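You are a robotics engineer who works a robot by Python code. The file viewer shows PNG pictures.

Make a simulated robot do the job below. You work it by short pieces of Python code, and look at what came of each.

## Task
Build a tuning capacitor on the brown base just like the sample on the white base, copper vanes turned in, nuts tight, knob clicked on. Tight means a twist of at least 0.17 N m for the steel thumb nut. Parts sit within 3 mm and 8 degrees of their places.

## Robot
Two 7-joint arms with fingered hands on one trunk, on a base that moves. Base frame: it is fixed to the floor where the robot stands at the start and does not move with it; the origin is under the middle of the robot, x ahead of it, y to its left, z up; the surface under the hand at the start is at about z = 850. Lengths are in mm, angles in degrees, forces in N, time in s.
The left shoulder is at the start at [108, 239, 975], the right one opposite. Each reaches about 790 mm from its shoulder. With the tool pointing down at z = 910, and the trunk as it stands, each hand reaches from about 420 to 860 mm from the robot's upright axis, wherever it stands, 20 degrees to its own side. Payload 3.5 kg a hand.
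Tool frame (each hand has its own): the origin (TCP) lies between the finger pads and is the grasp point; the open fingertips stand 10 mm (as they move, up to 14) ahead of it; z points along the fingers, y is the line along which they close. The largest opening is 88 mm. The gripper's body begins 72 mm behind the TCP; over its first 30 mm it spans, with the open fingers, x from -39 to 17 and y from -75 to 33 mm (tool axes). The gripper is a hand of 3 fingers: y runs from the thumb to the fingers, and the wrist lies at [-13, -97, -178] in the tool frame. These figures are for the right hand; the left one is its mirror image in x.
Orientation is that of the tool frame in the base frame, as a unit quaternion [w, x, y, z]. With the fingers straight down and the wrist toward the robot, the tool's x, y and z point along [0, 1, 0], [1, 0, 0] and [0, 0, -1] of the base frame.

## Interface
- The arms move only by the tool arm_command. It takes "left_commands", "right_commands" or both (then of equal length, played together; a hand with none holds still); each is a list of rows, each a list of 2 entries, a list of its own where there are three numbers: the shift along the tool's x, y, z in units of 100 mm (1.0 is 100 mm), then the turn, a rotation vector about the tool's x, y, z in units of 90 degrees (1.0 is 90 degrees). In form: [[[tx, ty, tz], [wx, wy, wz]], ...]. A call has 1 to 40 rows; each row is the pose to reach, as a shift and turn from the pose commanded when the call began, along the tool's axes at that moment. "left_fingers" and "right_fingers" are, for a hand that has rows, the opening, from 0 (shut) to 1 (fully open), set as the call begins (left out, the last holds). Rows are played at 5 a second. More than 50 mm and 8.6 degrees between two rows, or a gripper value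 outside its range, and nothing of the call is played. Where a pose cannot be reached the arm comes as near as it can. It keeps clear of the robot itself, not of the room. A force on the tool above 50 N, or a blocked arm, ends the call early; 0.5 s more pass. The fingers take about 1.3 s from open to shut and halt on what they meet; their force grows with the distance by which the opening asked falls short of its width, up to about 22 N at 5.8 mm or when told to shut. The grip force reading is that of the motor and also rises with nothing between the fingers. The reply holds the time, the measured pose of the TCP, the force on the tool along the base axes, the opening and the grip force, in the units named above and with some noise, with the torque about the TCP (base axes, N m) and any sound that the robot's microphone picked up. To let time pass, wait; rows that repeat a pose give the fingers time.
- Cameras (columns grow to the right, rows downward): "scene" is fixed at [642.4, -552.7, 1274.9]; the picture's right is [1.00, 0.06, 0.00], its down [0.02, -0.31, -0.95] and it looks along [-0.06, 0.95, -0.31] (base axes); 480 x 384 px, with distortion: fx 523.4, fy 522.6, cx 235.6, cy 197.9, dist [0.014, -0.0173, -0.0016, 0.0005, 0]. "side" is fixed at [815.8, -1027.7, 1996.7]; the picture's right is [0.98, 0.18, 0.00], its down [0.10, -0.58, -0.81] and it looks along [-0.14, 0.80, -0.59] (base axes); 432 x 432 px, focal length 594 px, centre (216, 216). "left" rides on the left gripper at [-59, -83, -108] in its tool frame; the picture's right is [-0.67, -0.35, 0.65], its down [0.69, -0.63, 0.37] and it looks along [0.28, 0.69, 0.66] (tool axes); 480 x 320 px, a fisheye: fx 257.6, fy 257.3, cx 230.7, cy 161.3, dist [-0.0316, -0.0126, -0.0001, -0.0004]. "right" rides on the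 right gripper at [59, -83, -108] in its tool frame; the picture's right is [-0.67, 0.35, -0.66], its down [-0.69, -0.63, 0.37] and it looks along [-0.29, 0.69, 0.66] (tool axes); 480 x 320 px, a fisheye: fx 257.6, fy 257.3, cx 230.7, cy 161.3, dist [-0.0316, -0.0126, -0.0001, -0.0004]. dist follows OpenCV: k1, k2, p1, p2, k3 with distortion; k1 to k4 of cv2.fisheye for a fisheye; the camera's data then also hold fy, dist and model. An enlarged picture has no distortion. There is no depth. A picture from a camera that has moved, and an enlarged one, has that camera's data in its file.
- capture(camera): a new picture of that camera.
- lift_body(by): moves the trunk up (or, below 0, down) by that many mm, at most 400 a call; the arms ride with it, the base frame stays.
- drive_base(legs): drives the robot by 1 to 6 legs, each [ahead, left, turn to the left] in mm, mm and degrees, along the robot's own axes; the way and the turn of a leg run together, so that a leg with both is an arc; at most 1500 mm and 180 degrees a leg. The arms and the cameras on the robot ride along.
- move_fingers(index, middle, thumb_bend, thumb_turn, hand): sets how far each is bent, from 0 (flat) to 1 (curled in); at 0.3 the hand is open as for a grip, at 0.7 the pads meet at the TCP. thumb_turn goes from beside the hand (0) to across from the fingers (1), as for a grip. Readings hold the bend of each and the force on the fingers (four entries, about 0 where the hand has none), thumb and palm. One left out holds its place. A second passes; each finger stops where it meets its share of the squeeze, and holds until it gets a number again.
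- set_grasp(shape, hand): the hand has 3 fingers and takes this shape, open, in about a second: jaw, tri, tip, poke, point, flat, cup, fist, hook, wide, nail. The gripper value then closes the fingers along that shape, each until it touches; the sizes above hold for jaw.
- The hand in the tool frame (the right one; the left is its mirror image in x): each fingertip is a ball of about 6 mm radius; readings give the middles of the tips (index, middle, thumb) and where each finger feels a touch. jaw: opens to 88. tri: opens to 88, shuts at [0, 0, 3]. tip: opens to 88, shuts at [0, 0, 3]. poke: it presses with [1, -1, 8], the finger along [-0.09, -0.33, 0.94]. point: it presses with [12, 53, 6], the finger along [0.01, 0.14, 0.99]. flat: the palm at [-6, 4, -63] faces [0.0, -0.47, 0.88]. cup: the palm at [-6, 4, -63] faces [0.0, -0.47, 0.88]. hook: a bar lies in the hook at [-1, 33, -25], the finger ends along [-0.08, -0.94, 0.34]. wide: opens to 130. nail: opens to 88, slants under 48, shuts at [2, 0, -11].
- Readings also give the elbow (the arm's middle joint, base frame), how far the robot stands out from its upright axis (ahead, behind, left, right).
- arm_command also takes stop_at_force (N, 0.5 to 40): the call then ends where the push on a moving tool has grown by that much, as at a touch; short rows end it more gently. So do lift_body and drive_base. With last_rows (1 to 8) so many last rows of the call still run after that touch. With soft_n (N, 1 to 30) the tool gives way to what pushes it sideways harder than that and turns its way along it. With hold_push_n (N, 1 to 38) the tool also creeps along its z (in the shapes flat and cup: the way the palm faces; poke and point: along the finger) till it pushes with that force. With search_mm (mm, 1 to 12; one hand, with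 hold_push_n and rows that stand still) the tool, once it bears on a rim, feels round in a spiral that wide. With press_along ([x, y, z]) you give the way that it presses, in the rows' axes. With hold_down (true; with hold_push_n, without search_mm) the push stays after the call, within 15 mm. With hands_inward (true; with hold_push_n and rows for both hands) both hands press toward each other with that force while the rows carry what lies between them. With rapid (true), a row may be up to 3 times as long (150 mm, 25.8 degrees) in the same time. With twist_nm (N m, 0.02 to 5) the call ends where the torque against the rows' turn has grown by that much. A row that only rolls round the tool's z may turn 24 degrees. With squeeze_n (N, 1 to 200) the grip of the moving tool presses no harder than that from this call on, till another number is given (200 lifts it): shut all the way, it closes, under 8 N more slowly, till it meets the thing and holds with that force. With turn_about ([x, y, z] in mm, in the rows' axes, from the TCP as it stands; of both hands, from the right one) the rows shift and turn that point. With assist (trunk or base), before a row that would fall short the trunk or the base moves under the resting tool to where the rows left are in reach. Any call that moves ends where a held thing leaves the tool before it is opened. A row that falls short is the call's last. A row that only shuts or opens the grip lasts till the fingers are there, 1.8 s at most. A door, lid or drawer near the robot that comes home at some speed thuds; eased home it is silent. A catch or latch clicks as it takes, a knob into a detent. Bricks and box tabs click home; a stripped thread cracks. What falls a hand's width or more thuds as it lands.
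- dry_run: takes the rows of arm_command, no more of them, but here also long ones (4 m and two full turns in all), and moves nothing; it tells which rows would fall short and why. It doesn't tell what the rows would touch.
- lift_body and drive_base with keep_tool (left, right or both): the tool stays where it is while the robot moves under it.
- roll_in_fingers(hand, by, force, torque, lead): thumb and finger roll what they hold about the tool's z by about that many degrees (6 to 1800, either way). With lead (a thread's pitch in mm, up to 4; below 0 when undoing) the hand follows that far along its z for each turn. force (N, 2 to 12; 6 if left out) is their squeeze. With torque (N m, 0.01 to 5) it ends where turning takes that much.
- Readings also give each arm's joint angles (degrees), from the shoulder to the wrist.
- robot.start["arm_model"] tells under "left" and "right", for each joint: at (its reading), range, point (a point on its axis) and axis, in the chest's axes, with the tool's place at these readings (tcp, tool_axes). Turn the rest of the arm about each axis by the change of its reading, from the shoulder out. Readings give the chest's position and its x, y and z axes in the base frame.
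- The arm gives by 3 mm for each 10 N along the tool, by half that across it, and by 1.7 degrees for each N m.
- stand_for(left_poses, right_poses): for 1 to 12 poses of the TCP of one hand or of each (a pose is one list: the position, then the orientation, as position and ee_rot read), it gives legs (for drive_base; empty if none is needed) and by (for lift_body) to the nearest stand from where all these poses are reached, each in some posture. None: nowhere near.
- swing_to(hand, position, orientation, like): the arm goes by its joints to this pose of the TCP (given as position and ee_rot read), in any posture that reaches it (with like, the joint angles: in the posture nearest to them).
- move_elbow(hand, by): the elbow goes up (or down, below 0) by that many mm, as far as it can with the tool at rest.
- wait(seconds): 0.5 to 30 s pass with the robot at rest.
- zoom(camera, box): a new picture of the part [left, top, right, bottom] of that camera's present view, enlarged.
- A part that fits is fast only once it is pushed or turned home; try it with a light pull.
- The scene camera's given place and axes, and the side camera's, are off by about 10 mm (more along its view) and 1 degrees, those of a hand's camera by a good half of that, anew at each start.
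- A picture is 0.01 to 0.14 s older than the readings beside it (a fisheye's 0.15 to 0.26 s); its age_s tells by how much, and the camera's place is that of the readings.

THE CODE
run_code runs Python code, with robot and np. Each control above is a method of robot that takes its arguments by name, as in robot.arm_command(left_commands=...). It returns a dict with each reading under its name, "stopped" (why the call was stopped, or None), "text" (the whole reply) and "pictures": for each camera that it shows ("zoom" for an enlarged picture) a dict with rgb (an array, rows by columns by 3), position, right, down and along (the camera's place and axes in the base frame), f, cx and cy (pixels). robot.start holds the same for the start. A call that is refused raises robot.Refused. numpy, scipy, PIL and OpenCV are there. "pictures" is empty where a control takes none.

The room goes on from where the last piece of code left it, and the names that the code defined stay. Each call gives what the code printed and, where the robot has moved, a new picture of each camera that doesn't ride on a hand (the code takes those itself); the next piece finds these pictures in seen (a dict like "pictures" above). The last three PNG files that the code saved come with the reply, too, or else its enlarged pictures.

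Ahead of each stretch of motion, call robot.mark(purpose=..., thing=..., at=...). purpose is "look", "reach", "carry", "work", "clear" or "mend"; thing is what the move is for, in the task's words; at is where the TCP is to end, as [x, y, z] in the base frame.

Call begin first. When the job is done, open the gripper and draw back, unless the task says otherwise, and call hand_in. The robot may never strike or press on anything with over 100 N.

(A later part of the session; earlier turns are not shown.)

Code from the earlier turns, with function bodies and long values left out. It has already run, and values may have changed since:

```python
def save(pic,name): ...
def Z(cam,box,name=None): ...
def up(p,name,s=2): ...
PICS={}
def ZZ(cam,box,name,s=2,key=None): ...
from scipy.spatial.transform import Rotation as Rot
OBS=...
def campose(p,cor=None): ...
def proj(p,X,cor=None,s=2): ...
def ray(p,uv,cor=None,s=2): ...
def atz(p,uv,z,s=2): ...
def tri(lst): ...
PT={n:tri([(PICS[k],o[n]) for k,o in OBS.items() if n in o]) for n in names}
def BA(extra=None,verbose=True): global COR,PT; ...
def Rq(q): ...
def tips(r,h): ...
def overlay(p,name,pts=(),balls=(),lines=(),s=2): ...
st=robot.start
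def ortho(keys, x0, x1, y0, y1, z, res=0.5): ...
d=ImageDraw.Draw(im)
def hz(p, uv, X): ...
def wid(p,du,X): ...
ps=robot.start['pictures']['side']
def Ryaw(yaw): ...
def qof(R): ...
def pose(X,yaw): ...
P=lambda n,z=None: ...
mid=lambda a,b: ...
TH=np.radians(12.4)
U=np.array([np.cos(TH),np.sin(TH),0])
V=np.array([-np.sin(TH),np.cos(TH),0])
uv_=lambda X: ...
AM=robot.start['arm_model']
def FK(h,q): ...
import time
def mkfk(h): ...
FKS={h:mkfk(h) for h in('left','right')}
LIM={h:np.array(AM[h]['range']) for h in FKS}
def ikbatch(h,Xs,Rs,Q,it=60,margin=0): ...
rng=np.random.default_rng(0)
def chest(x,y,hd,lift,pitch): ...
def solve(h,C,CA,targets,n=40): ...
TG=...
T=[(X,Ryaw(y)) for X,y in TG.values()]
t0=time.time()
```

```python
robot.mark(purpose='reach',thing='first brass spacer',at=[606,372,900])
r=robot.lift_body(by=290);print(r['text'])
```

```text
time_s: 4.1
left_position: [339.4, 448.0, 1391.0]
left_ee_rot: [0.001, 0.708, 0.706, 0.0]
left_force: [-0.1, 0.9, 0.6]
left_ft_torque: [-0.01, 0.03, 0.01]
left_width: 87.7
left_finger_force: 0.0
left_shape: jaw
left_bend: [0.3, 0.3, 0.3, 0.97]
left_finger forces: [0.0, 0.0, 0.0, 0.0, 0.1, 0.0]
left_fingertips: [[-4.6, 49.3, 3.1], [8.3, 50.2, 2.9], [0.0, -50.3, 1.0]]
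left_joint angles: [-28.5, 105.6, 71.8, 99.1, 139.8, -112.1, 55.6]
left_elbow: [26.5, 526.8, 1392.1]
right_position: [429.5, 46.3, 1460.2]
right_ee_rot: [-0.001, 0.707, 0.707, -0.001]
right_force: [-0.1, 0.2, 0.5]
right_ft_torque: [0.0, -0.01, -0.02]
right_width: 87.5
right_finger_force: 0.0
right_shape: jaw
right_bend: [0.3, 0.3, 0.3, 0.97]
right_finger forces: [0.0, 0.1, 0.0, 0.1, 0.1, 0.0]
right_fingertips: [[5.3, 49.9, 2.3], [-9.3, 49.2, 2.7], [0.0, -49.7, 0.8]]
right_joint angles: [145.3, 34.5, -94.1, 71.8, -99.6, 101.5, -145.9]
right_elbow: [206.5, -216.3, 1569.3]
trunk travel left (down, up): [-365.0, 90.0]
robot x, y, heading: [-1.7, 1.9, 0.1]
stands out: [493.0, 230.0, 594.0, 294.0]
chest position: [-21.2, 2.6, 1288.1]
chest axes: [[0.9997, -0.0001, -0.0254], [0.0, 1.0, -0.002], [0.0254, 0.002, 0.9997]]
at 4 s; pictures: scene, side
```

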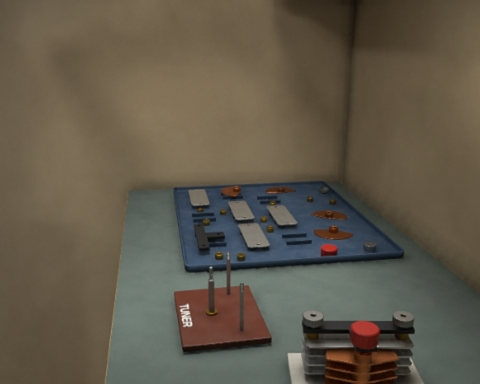

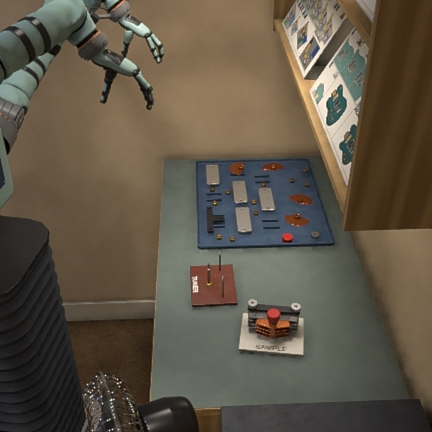

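```python
R_now=r
def box_for(cam,pts,margin=8,pic=None):
    # native-pixel box around points, from a fresh picture's camera data
    p=pic or robot.capture(camera=cam)['pictures'][cam];p['cam']=cam
    o,R=campose(p);q=(np.array(pts,float)-o)@R
    if p.get('model')=='fisheye':
        rr=np.hypot(q[:,0],q[:,1]);th=np.arctan2(rr,q[:,2]);k=p['dist'];td=th*(1+k[0]*th**2+k[1]*th**4+k[2]*th**6+k[3]*th**8)
        u=p['f']*td*q[:,0]/rr+p['cx'];v=p['fy']*td*q[:,1]/rr+p['cy']
    else: u=p['f']*q[:,0]/q[:,2]+p['cx'];v=p['f']*q[:,1]/q[:,2]+p['cy']
    h,w=p['rgb'].shape[:2]
    return [int(max(0,u.min()-margin)),int(max(0,v.min()-margin)),int(min(w,u.max()+margin+1)),int(min(h,v.max()+margin+1))]
for cam,key,nm in(('right','r2','a.png'),('left','l2','b.png')):
    b=box_for(cam,[PT[n] for n in('pL','pR','sh','S1','S2','Bn','P1n','K')],margin=10);print(b)
    p=ZZ(cam,b,None,key=key);overlay(p,nm,pts=[PT[n] for n in('pL','pR','sh','S1','S2','Bn','P1n','K','N1','Bf','Bs')])
def chest2(u0,v0,hd):
    xy=u0*U+v0*V;Rz=Rot.from_euler('z',hd,degrees=True).as_matrix()
    return xy+Rz@np.array([-19.5,0.7,1288]),Rz@np.array(R_now['chest axes']).T
TG['S10']=(P('S10'),25);TG['N2']=(P('N2'),35);TG['pRn']=(P('pR',880),-10)
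T=[(X,Ryaw(y)) for X,y in TG.values()];print(list(TG))
for u0 in(130,155):
  for v0,hd in[(350,-30),(400,-30),(380,-40),(420,-40),(350,-50),(400,-50),(440,-50),(400,-60),(440,-60)]:
    C,CA=chest2(u0,v0,hd);m,Q,el=solve('left',C,CA,T,n=60);print((u0,v0,hd),m.round().astype(int))
```

```text
[3, 86, 112, 196]
[292, 73, 404, 197]
['pR_lo', 'pR_hi', 'pL_hi', 'N2', 'N1', 'V3', 'P4', 'S4', 'S4h', 'S3', 'S1', 'B+', 'B-', 'b+', 'b-', 'S10', 'pRn']
(130, 350, -30) [-1 32 36 -1 -1 65 25 22  6 24 43 38 40 -1 62 -1 31]
(130, 400, -30) [-1 -1 39 -1 -1 56 10  3  1 -1 49 40 43 -1 53 -1 -1]
(130, 380, -40) [ 9 40 32 20 -1 57 21 18  3 20 40 35 35 -1 63 37 41]
(130, 420, -40) [-1 -1 37 27 -1 48 14 18  3 11 46 43 35 -1 65 37 -1]
(130, 350, -50) [43 35 27 25 44 50 24 17  2 16 28 37 30 37 46 45 59]
(130, 400, -50) [39 44 31 36 31 50 19 13  1 17 35 44 31 -1 56 48 55]
(130, 440, -50) [-1 36 33 41 -1 50  7  9  1 19 41 40 33 -1 65 48 35]
(130, 400, -60) [42 37 29 39 48 46 21 14  0 15 28 37 27 38 46 52 61]
(130, 440, -60) [41 43 30 44 39 44 18 13 -1 15 34 41 29 -1 55 54 58]
(155, 350, -30) [-1 33 31 22 -1 58 22 18  3 21 40 39 35 -1 61 38 34]
(155, 400, -30) [-1 -1 36 29 -1 51 19  0  0  0 48 40 38 -1 53 37 -1]
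(155, 380, -40) [27 38 28 43 30 54 10  3 -1 17 36 42 30 -1 58 52 44]
(155, 420, -40) [-1 19 30 46 -1 48  9  8 -1 13 43 39 33 -1 64 51 20]
(155, 350, -50) [42 30 19 44 56 47 21 14 -1 13 25 33 25 41 42 57 56]
(155, 400, -50) [40 38 26 51 46 46 16 11 -1 14 32 40 26 -1 52 59 55]
(155, 440, -50) [-1 40 28 54 34 44 14  0 -1 16 38 43 28 -1 61 59 41]
(155, 400, -60) [44 32 20 52 58 41 19 12 -1 12 25 33 23 39 42 58 58]
(155, 440, -60) [43 35 28 57 51 42 15 10 -1 13 31 39 25 -1 51 59 56]
at 4 s; pictures: a.png, b.png
```

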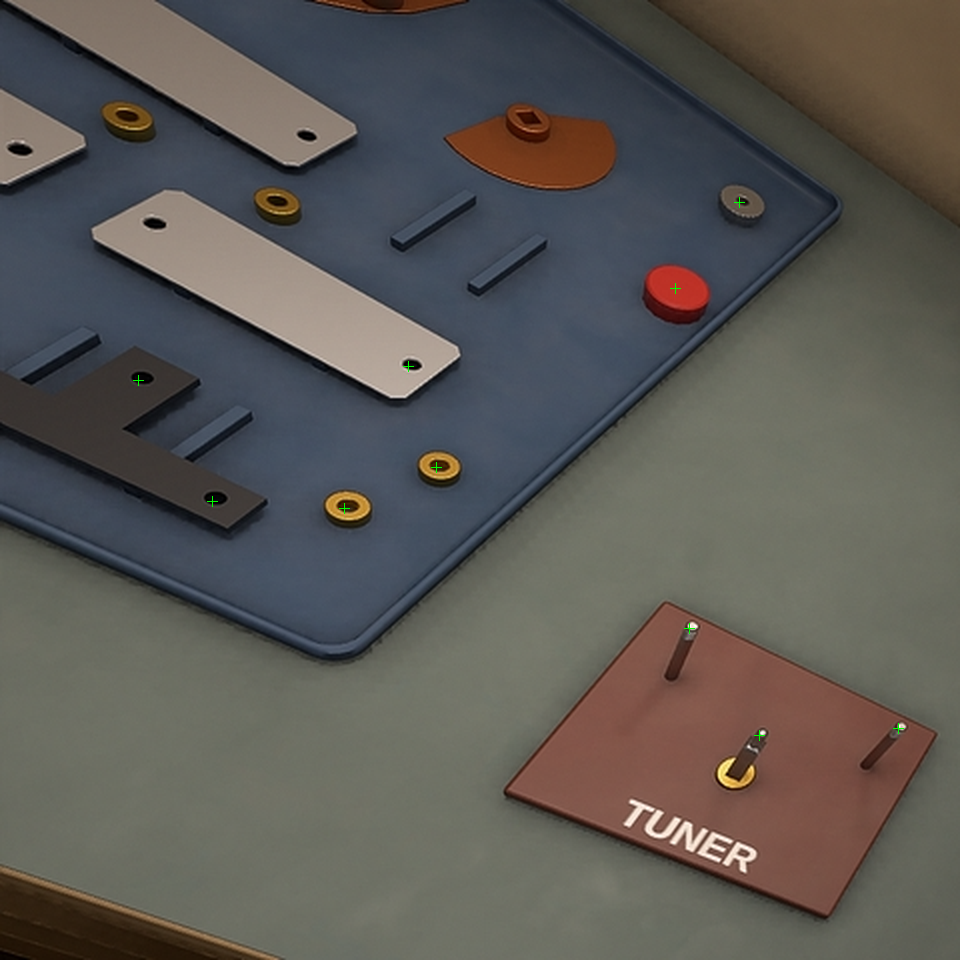

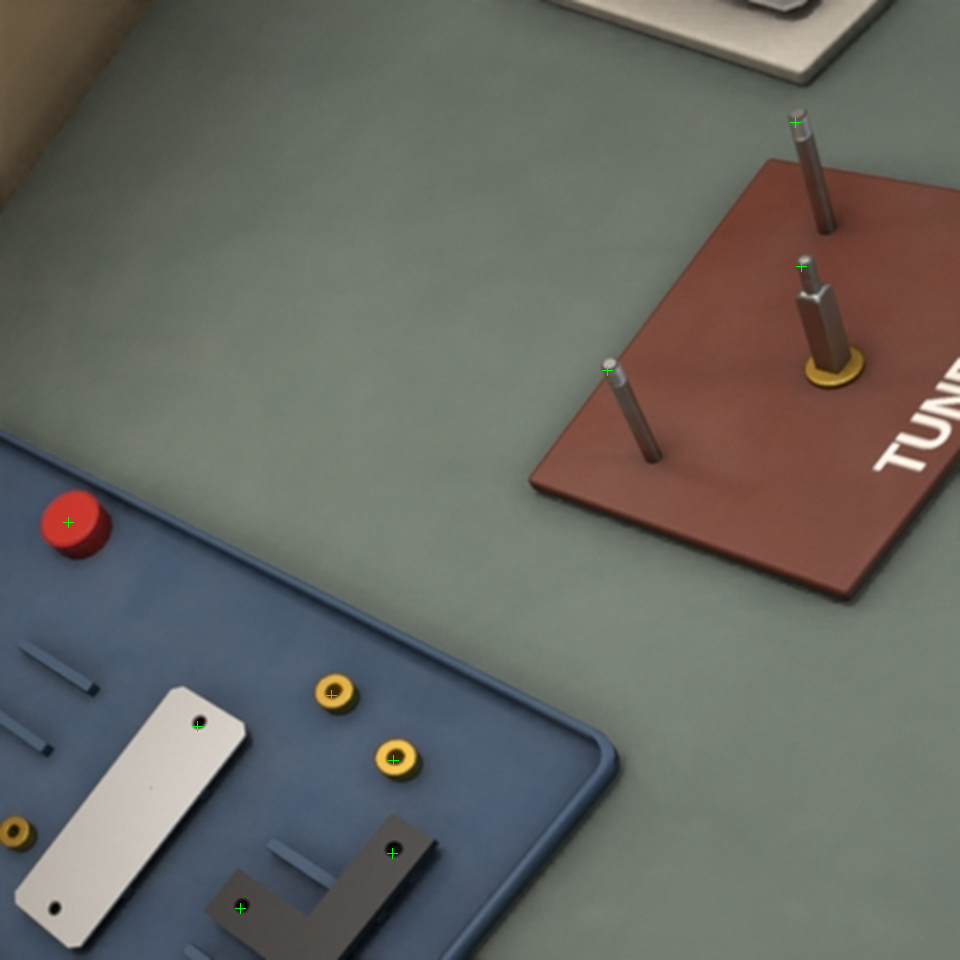

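```python
A=[];B=[]
for i in range(6):
    r=robot.capture(camera='left');p=r['pictures']['left'];A.append(list(p['position'])+list(p['along']*1000))
    if i==0: print(r.keys(),r['text'])
print(np.array(A))
p0=robot.start['pictures']['right'];p0['cam']='right'
def ray_f(p,uv):
    o,R=campose(p);x=(uv[0]-p['cx'])/p['f'];y=(uv[1]-p['cy'])/p['fy'];td=np.hypot(x,y);th=td;k=p['dist']
    for _ in range(20): th=td/(1+k[0]*th**2+k[1]*th**4+k[2]*th**6+k[3]*th**8)
    return o,R@np.array([np.sin(th)*x/td,np.sin(th)*y/td,np.cos(th)])
def tri_r(rays):
    A=np.zeros((3,3));b=np.zeros(3)
    for o,d in rays: M=np.eye(3)-np.outer(d,d);A+=M;b+=M@o
    return np.linalg.solve(A,b)
print('fan motor',tri_r([ray_f(p0,(345,285)),ray(ps,(335,830))]))
p=robot.capture(camera='right')['pictures']['right'];up(p,'a.png')
OBS['r2']=dict(S1=(348,506),S2=(439,466),Bn=(216,498),Bs=(142,378),P1n=(411,365),P1f=(154,223),S7=(277,201),S6=(128,117),P3n=(308,135),P2n=(20,148),N1=(742,202),V1=(528,118),pL=(692,627),pR=(901,727),sh=(762,733))
OBS['l2']=dict(S1=(396,757),S2=(334,691),Bn=(394,849),Bs=(242,906),P1n=(200,722),P1f=(55,908),S7=(14,831),pL=(609,363),pR=(798,114),sh=(805,260))
for k in('rA','lA','scD','sdD'): OBS[k].pop('K',None)
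BA()
for n in ('pL','pR','sh','S1','S2','S10','P1n'): print(n,PT[n])
print(d('pL','pR') if callable(d) else np.linalg.norm(PT['pL']-PT['pR']))
```

```text
dict_keys(['stopped', 'text', 'taken', 'pictures']) taken
[[ 255.3  389.  1501.   695.3  282.3 -660.9]
 [ 255.3  389.  1501.   695.3  282.3 -660.9]
 [ 255.3  389.  1501.   695.3  282.3 -660.9]
 [ 255.3  389.  1501.   695.3  282.3 -660.9]
 [ 255.3  389.  1501.   695.3  282.3 -660.9]
 [ 255.3  389.  1501.   695.3  282.3 -660.9]]
fan motor [ 598.81 -380.43 1031.18]
cost 59.43028609198187 310
scene [ 7.97  0.35 26.99  0.15  0.32  0.1 ]
side [-8.71  5.15 -7.36 -0.18 -0.01  0.27]
right [ 3.37 -2.51  7.29  0.6  -0.1   0.31]
left [  0.81   4.15 -10.06   0.18  -0.54   0.04]
sdA rms 0.44 {}
sdB rms 0.23 {}
sdC rms 0.59 {}
sdD rms 0.1 {}
sdE rms 0.97 {}
sdF rms 0.97 {}
scA rms 0.52 {}
scB rms 0.3 {}
scC rms 0.44 {}
scD rms 0.1 {}
scE rms 1.21 {}
scF1 rms 0.36 {}
scF2 rms 1.01 {}
rE rms 0.81 {}
rF rms 1.2 {}
rA rms 1.14 {}
lE rms 2.14 {'pR': array([-0.4, -2.9]), 'sh': array([-1.5, -1.7])}
lA rms 0.98 {}
r2 rms 0.92 {}
l2 rms 0.91 {'pL': array([0.7, 2. ])}
pL [593.12 225.51 936.7 ]
pR [619.06 120.81 936.65]
sh [572.12 164.64 938.63]
S1 [564.55 377.3  866.26]
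S2 [605.82 374.98 866.27]
S10 [816.23 719.68 866.28]
P1n [637.47 425.02 867.29]
107.8660684919587
at 4 s; pictures: a.png
```

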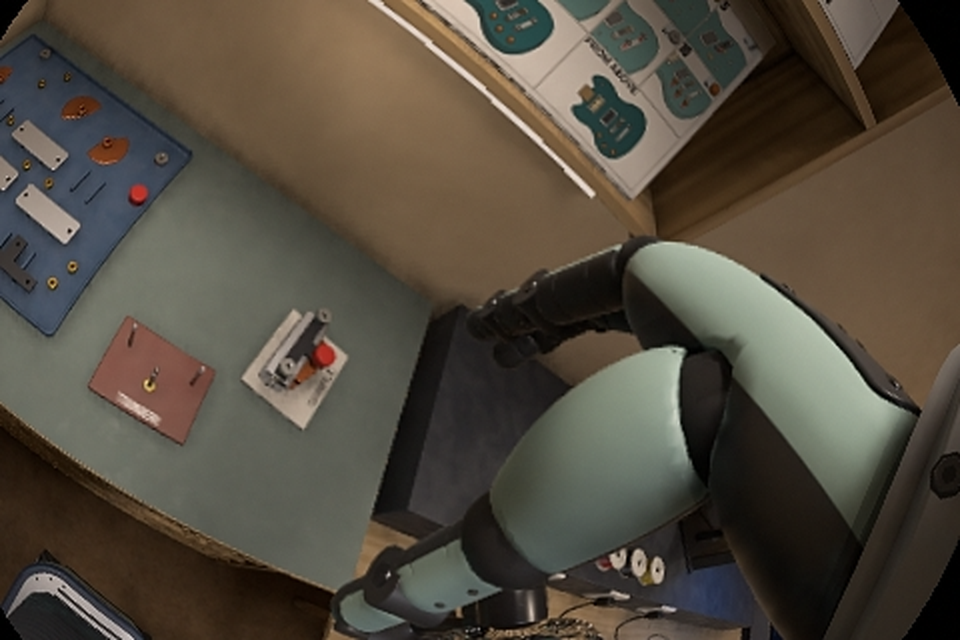

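```python
robot.mark(purpose='reach',thing='first brass spacer',at=[616,404,1391])
r=robot.drive_base(legs=[[-108,374,-50]]);print(r['text'])
```

```text
time_s: 6.9
left_position: [621.3, 393.1, 1394.7]
left_ee_rot: [-0.001, 0.941, 0.338, 0.002]
left_force: [0.0, 0.6, -0.7]
left_ft_torque: [0.03, -0.02, 0.04]
left_width: 87.7
left_finger_force: 0.0
left_shape: jaw
left_bend: [0.3, 0.3, 0.3, 0.97]
left_finger forces: [0.0, 0.1, 0.0, 0.1, 0.0, 0.1]
left_fingertips: [[-4.6, 49.3, 3.1], [8.3, 50.2, 2.9], [0.0, -50.3, 1.0]]
left_joint angles: [-28.5, 105.7, 71.9, 99.1, 139.9, -112.2, 55.7]
left_elbow: [482.6, 683.5, 1389.3]
right_position: [368.7, 67.5, 1461.3]
right_ee_rot: [-0.002, 0.941, 0.339, 0.001]
right_force: [0.1, -0.2, -0.2]
right_ft_torque: [0.05, 0.01, 0.02]
right_width: 87.5
right_finger_force: 0.1
right_shape: jaw
right_bend: [0.3, 0.3, 0.3, 0.97]
right_finger forces: [0.1, 0.0, 0.0, 0.0, 0.0, 0.0]
right_fingertips: [[5.3, 49.9, 2.3], [-9.3, 49.2, 2.7], [0.0, -49.7, 0.8]]
right_joint angles: [145.3, 34.7, -94.1, 72.0, -99.6, 101.4, -146.0]
right_elbow: [21.4, 75.9, 1565.9]
trunk travel left (down, up): [-363.0, 92.0]
robot x, y, heading: [62.9, 371.6, -50.3]
stands out: [494.0, 259.0, 591.0, 298.0]
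chest position: [48.2, 387.9, 1288.4]
chest axes: [[0.6377, -0.7699, -0.0254], [0.7701, 0.6379, 0.0004], [0.0159, -0.0198, 0.9997]]
at 7 s; pictures: scene, side
```

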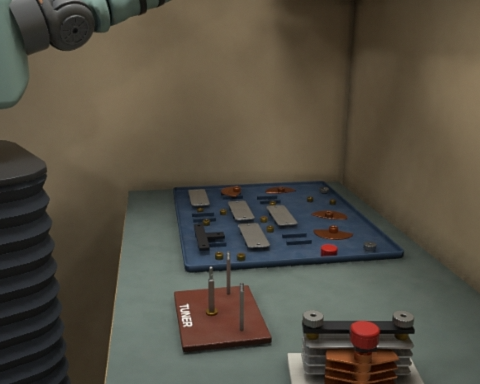

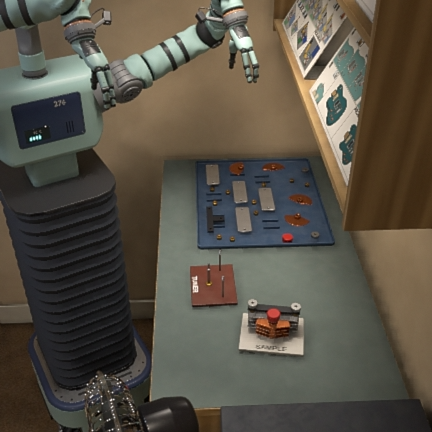

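```python
R_now=r
ns=['S1','S2','Bn','P1n','K','N1','Bf','Bs','S7','V1','P1f']
b=box_for('left',[PT[n] for n in ns],margin=10);print(b)
p=ZZ('left',b,None,key='l3');overlay(p,'a.png',pts=[PT[n] for n in PT])
pl=robot.capture(camera='left')['pictures']['left'];up(pl,'b.png')
C=np.array(r['chest position']);CA=np.array(r['chest axes']).T
def branches(X,yaw,n=300):
    Xs=np.repeat([(np.array(X)-C)@CA],n,0);Rs=np.repeat([CA.T@Ryaw(yaw)],n,0)
    Q,ok,pts=ikbatch('left',Xs,Rs,rng.uniform(LIM['left'][:,0]*.8,LIM['left'][:,1]*.8,(n,7)),it=50)
    W=C+pts@CA.T;mg=np.minimum(Q-LIM['left'][:,0],LIM['left'][:,1]-Q).min(1)
    out=[]
    for s in(-1,1):
        m=ok&(np.sign(Q[:,5])==s)&(W[:,3]@V<670)&(pts[:,3,1]>200)
        if m.any():
            i=np.where(m)[0][mg[m].argmax()];out.append((round(mg[i]),Q[i].round(),W[i,3].round()))
    return out
for k,(X,y) in TG.items():
    for o in branches(X,y): print(k,y,*o)
```

```text
[284, 234, 427, 318]
pR_lo 14 44 [  40.   21.  -32.   65.   36. -111.  128.] [ 448.  384. 1084.]
pR_lo 14 33 [  36.   10.  -13.   65.  127.  108. -134.] [ 405.  370. 1060.]
pR_hi 14 34 [  39.   13.  -12.   78.   31. -130.  121.] [ 423.  367. 1074.]
pR_hi 14 29 [  42.   23.  -26.   78.  132.  132. -143.] [ 463.  385. 1098.]
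pL_hi 14 29 [  21.    6.    1.  105.   21. -135.  106.] [ 356.  425. 1015.]
pL_hi 14 22 [  95.   56. -124.  106. -142.   83.  -59.] [ 548.  402. 1358.]
N2 35 34 [ 12.  81. -83.  36. 126. -17.  50.] [ 505.  668. 1218.]
N2 35 34 [  12.   81.  -82.   36.  -64.   17. -138.] [ 505.  668. 1218.]
N1 5 49 [ 48.  69. -89.  51.  72. -34.  88.] [ 554.  541. 1223.]
N1 5 44 [  53.   69. -101.   51. -120.   30. -105.] [ 558.  530. 1233.]
V3 25 51 [-15.  28.  67.  76.  41. -69.  26.] [ 330.  674. 1043.]
V3 25 26 [  26.   96. -120.   76.  138.   22.   25.] [ 507.  680. 1301.]
P4 12 20 [-46.  -3.  50. 120.  47. -62.  24.] [ 102.  666. 1070.]
P4 12 23 [  16.   99. -122.  121.  125.   75.  -16.] [ 493.  697. 1312.]
S4 12 16 [-49.   7.  28. 128.  27. -67.  57.] [ 128.  705. 1084.]
S4 12 16 [-49.  89. -29. 128. 148.  72. -55.] [ 431.  760. 1295.]
S4h 12 2 [  61.   16.  145.  142.   32. -120.  -52.] [ 469.  343. 1138.]
S4h 12 2 [-59. 127. -32. 142. 143.  75. -19.] [ 506.  626. 1405.]
S3 12 15 [-42.  22.  13. 129.  21. -82.  85.] [ 205.  728. 1076.]
S3 12 11 [  54.   88. -134.  130.  153.   84.  -36.] [ 540.  621. 1296.]
S1 12 27 [ -10.   16.    0.  117.   17. -107.   97.] [ 296.  593. 1000.]
S1 12 27 [ -10.   28.   -8.  117.  134.  111. -141.] [ 343.  624. 1021.]
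B+ 102 36 [  22.   70.  -55.  108.  114. -126. -121.] [ 522.  611. 1182.]
B+ 102 35 [  63.   74. -111.  109. -120.   88.   -5.] [ 564.  532. 1275.]
B- -78 28 [-37.  68.  -4. 116.  78. -31. -15.] [ 396.  767. 1198.]
B- -78 28 [ -35.   43.   12.  116. -129.   59.  127.] [ 317.  751. 1110.]
b+ 104 22 [  70.   32.  -77.   46.  142. -141. -123.] [ 501.  326. 1217.]
b+ 104 42 [  80.   31. -105.   46. -110.  122.  -41.] [ 498.  308. 1256.]
b- -76 44 [ 18.  22.   0. 100.  63. -95.  14.] [ 414.  487. 1030.]
b- -76 28 [  66.   70.  -92.  101. -136.   31. -143.] [ 566.  504. 1280.]
S10 25 50 [ 24.  35.  90.  52.  -0. -60.   7.] [ 475.  544. 1080.]
S10 25 50 [  23.   85.  -89.   52. -106.   15. -101.] [ 521.  653. 1247.]
pRn -10 58 [ 41.  35. -49.  76.  44. -92. 112.] [ 494.  429. 1112.]
pRn -10 23 [  83.   38. -124.   76. -141.   59.  -71.] [ 521.  337. 1275.]
at 7 s; pictures: a.png, b.png
```

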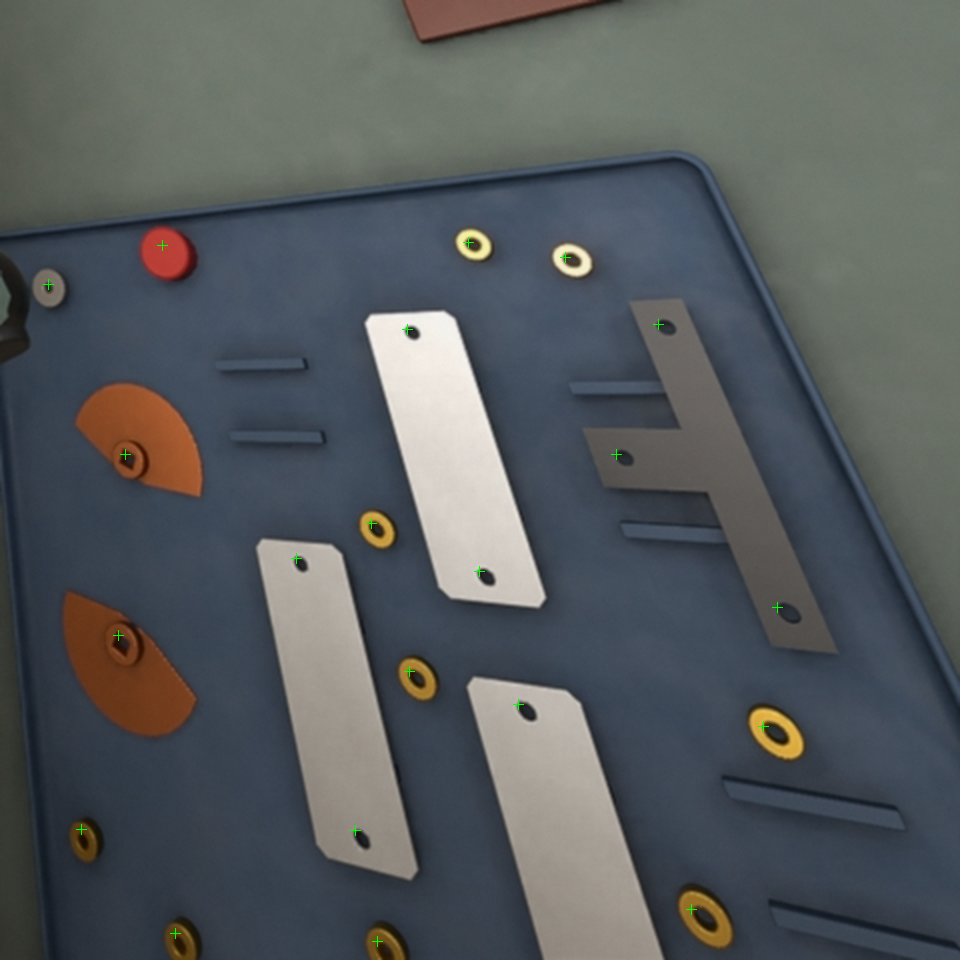

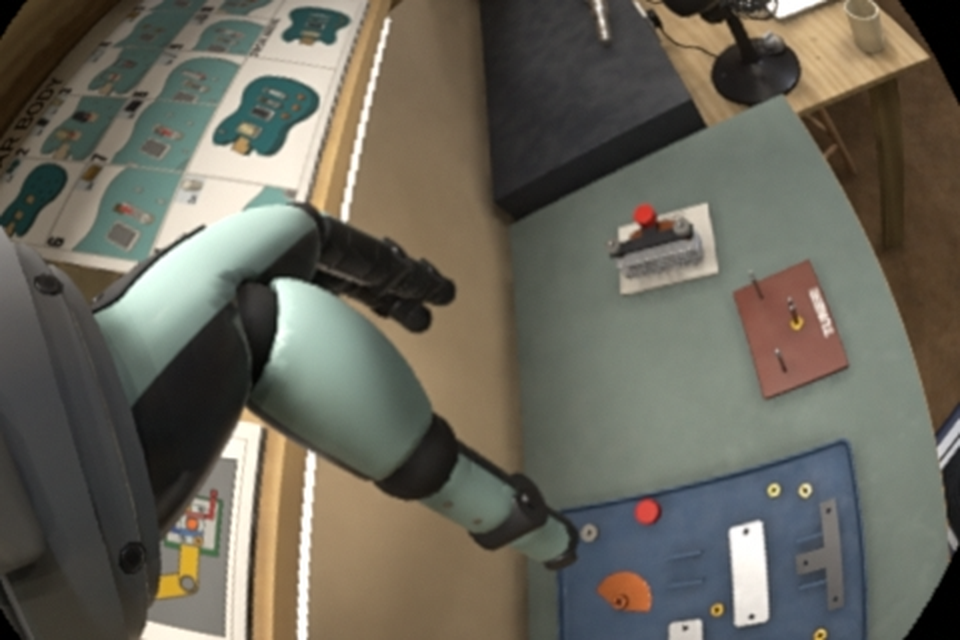

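```python
OBS['l3']=dict(S1=(572,260),S2=(473,244),Bn=(667,326),Bs=(624,458),Bf=(789,612),P1n=(412,332),P1f=(486,577),S7=(377,529),S6=(417,678),P3n=(301,563),P3f=(362,838),P2n=(527,711),S3=(776,732),S5=(706,916),N1=(48,287))
class G: pass
g=G();g.r=r;g.Rc=Rq(r['left_ee_rot']);g.log=[]
def yaw_of(R): return np.degrees(np.arctan2(R[1,1],R[0,1]))
g.Rc=Ryaw(yaw_of(g.Rc))
def Xm(): return np.array(g.r['left_position'])
def Rm(): return Rq(g.r['left_ee_rot'])
def tilt_of(R): return np.degrees(Rot.from_matrix(R@Ryaw(yaw_of(R)).T).as_rotvec()[:2])
def Rof(v): return Rot.from_rotvec(np.radians([v[4],v[5],0])).as_matrix()@Ryaw(v[3])
def curvec(): return np.concatenate([Xm(),[yaw_of(g.Rc)],tilt_of(g.Rc)])
def plan(wps,smooth=0.4,w=40.):
    # wps: (x,y,z,yaw or None,speed[,tilt]) ; returns poses at 5 Hz along a rounded path
    pts=[curvec()];ts=[0]
    for wp in wps:
        v=pts[-1].copy();v[:3]=wp[:3]
        if wp[3] is not None: v[3]=wp[3]
        if len(wp)>5: v[4:6]=wp[5]
        dlt=v-pts[-1];ts.append(ts[-1]+max(np.linalg.norm(dlt[:3])/wp[4],np.linalg.norm(dlt[3:])/w,0.02));pts.append(v)
    pts=np.array(pts);n=int(np.ceil((ts[-1]+smooth)/0.2-1e-6));sc=(n*0.2-smooth)/ts[-1];ts=np.array(ts)*sc
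    out=[]
    for k in range(1,n+1):
        tt=k*0.2-np.linspace(0,smooth,21)
        out.append([np.interp(tt,ts,pts[:,j]).mean() for j in range(6)])
    return np.array(out)
def torows(Ps):
    X0=Xm();rows=[]
    for v in Ps:
        rows.append([[float(a) for a in (v[:3]-X0)@g.Rc/100],[float(a) for a in np.degrees(Rot.from_matrix(g.Rc.T@Rof(v)).as_rotvec())/90]])
    return rows
def show(r=None):
    r=r or g.r;R=Rq(r['left_ee_rot'])
    print('t',r['time_s'],'X',r['left_position'],'yaw %.2f'%yaw_of(R),'tilt',tilt_of(R),'F',r['left_force'],'w',r['left_width'],'gf',r['left_finger_force'],'stop',r['stopped'])
    print('   tips',r['left_fingertips'],'ff',r['left_finger forces'],'q',np.round(r['left_joint angles']),'el v,z %.0f %.0f'%(np.array(r['left_elbow'])@V,r['left_elbow'][2]),{k:v for k,v in r.items() if k not in robot.start and k!='pictures'})
def run(Ps,open_mm=None,quiet=False,**kw):
    rows=torows(Ps)
    if open_mm is not None: kw['left_fingers']=float(np.clip(open_mm/88.,0,1))
    r=robot.arm_command(left_commands=rows,**kw);g.r=r;g.log.append(r['text'])
    if r['stopped'] is None or np.allclose(Rof(Ps[-1]),g.Rc,atol=1e-3): g.Rc=Rof(Ps[-1])
    else: g.Rc=Rm()
    if not quiet: show(); print('   err',Xm()-Ps[-1][:3])
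    return r
def dry(Ps): return robot.dry_run(left_commands=torows(Ps))['text']
tgt=P('S2',915)
Ps=plan([(tgt[0],tgt[1],960,12,230),(*tgt,12,120)])
print(len(Ps),dry(Ps))
robot.mark(purpose='reach',thing='first brass spacer',at=list(tgt))
r=run(Ps,open_mm=28);print(r['text'])
```

```text
14 every row is in reach
left fingertips at the last pose, as now bent (base frame): [[655.0, 383.0, 913.0], [653.0, 397.0, 912.0], [557.0, 368.0, 914.0]]
t 11.8 X [607.2, 378.5, 916.0] yaw 12.02 tilt [-0.16 -0.02] F [-0.3, -0.1, 0.1] w 27.4 gf 0.1 stop None
   tips [[-5.5, 19.9, 3.4], [9.1, 20.4, 4.1], [-0.2, -20.8, 1.6]] ff [0.0, 0.0, 0.0, 0.1, 0.0, 0.1] q [  -0.   58.  -21.  120.   52. -115.  135.] el v,z 540 1122 {"left joints allow a turn about the tool's z of": [80.0, -30.0]}
   err [1.38 3.52 1.  ]
time_s: 11.8
left_position: [607.2, 378.5, 916.0]
left_ee_rot: [0.001, 0.629, 0.777, -0.001]
left_force: [-0.3, -0.1, 0.1]
left_ft_torque: [-0.01, 0.0, 0.03]
left_width: 27.4
left_finger_force: 0.1
left_shape: jaw
left_bend: [0.57, 0.57, 0.57, 1.0]
left_finger forces: [0.0, 0.0, 0.0, 0.1, 0.0, 0.1]
left_fingertips: [[-5.5, 19.9, 3.4], [9.1, 20.4, 4.1], [-0.2, -20.8, 1.6]]
left_joint angles: [-0.4, 57.6, -20.7, 119.5, 52.4, -114.7, 135.0]
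left_elbow: [462.9, 654.8, 1121.8]
right_position: [371.8, 69.4, 1461.2]
right_ee_rot: [0.0, 0.941, 0.339, 0.0]
right_force: [0.5, 0.9, 0.2]
right_ft_torque: [0.01, 0.01, -0.02]
right_width: 87.5
right_finger_force: 0.0
right_shape: jaw
right_bend: [0.3, 0.3, 0.3, 0.97]
right_finger forces: [0.0, 0.0, 0.0, 0.0, 0.0, 0.1]
right_fingertips: [[5.3, 49.9, 2.3], [-9.3, 49.2, 2.7], [0.0, -49.7, 0.8]]
right_joint angles: [145.2, 34.6, -94.1, 72.2, -99.6, 101.3, -145.7]
right_elbow: [24.5, 75.5, 1569.7]
left joints allow a turn about the tool's z of: [80.0, -30.0]
trunk travel left (down, up): [-363.0, 92.0]
robot x, y, heading: [62.7, 371.4, -50.2]
stands out: [493.0, 259.0, 569.0, 295.0]
chest position: [50.7, 389.3, 1289.6]
chest axes: [[0.638, -0.7697, -0.0246], [0.7699, 0.6382, -0.0015], [0.0168, -0.018, 0.9997]]
at 12 s; pictures: scene, side
```

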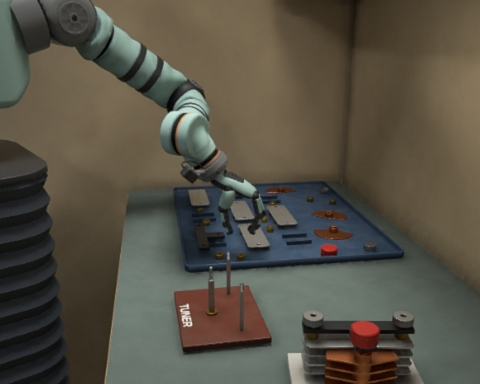

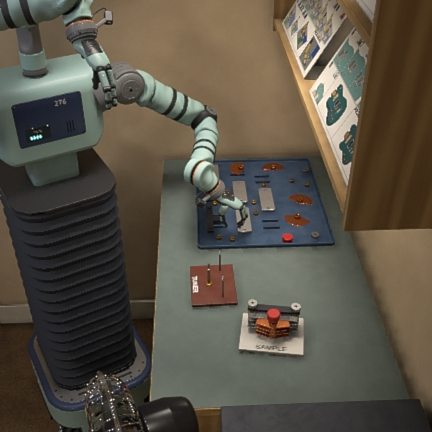

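```python
TP=lambda r=None:tips(r or g.r,'left')
pl=robot.capture(camera='left')['pictures']['left'];up(pl,'a.png')
print(pl['position'],(pl['position']-Xm())@Rm(), np.array([pl['right'],pl['down'],pl['along']])@Rm())
b=box_for('left',list(TP())+[PT['S2'],PT['S1'],PT['P1n']],margin=25);print(b)
p=ZZ('left',b,None,key='l4');overlay(p,'b.png',pts=[PT[n] for n in PT],balls=[(t,6) for t in TP()])
p=ZZ('scene',[205,200,285,264],None,key='sc4');overlay(p,'c.png',pts=[PT[n] for n in PT],balls=[(t,6) for t in TP()])
PICS['l4']['r']=g.r;PICS['sc4']['r']=g.r
```

```text
[ 536.5  303.9 1024.9] [ -58.55  -84.72 -108.71] [[-0.67 -0.35  0.65]
 [ 0.69 -0.63  0.36]
 [ 0.29  0.69  0.66]]
[195, 147, 321, 292]
at 12 s; pictures: a.png, b.png, c.png
```

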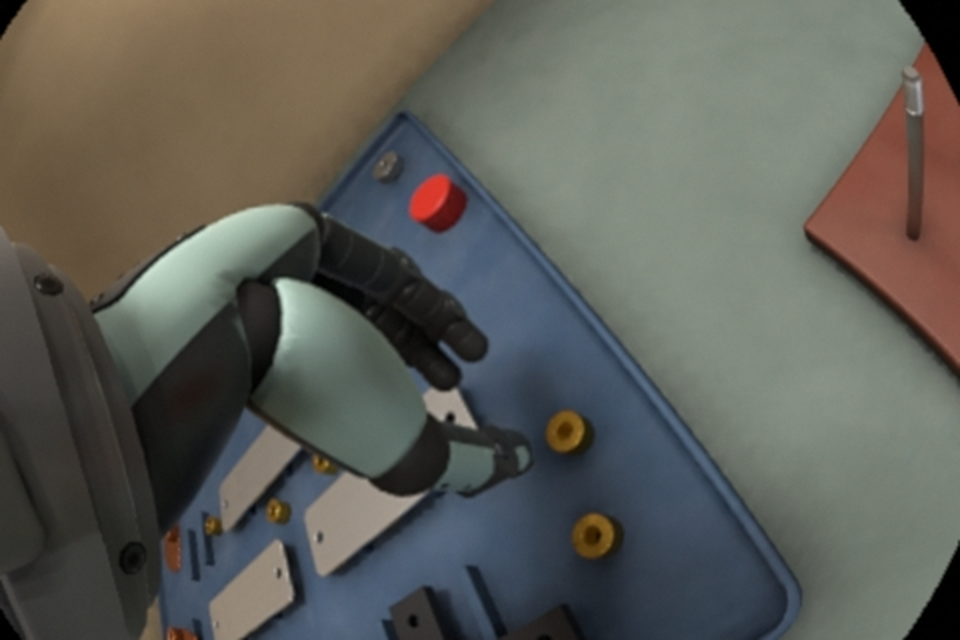

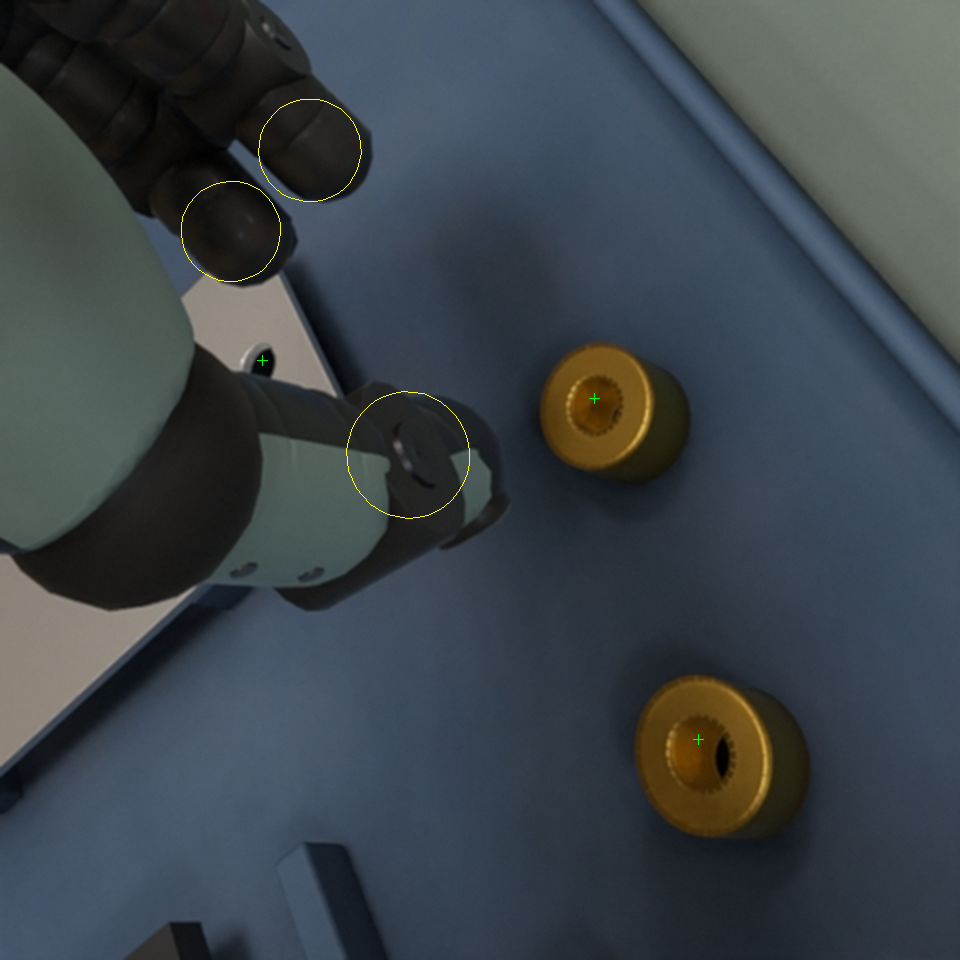

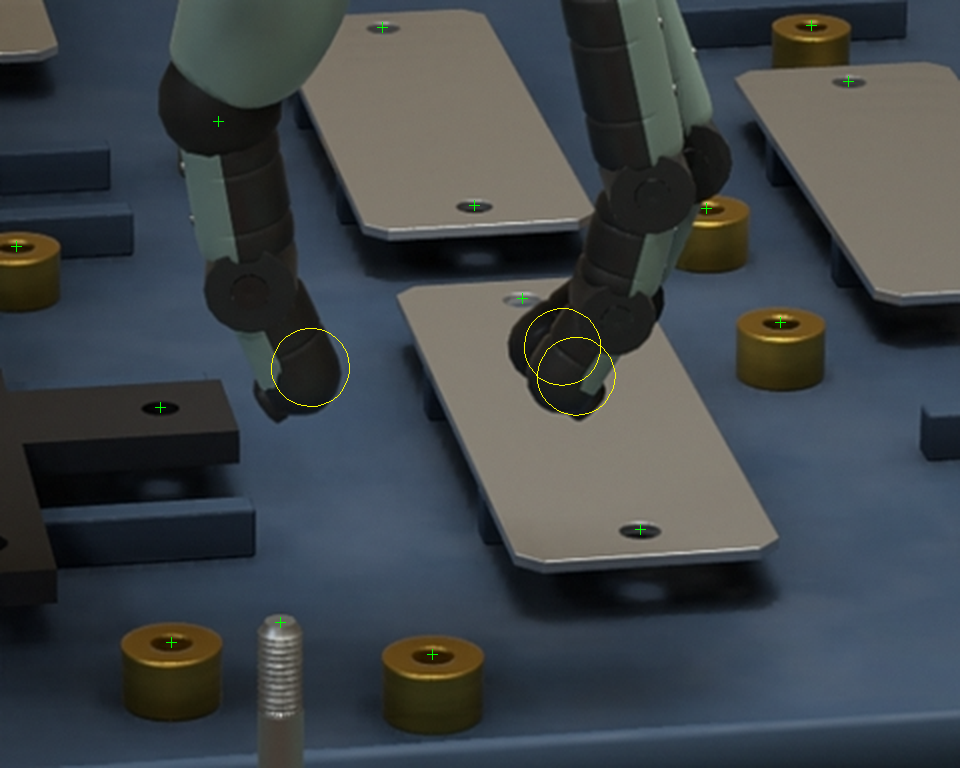

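```python
for key,ns,nm in(('l4b',['pL'],'a.png'),('l4c',['P1f','S6','P2n','Bs','S8'],'b.png'),('l4d',['K','N1'],'c.png')):
    pts=[PT[n] for n in ns]+([P('pL',863)] if key=='l4b' else [])
    b=box_for('left',pts,margin=18);p=ZZ('left',b,None,key=key);overlay(p,nm,pts=[PT[n] for n in PT])
```

```text
at 12 s; pictures: a.png, b.png, c.png
```

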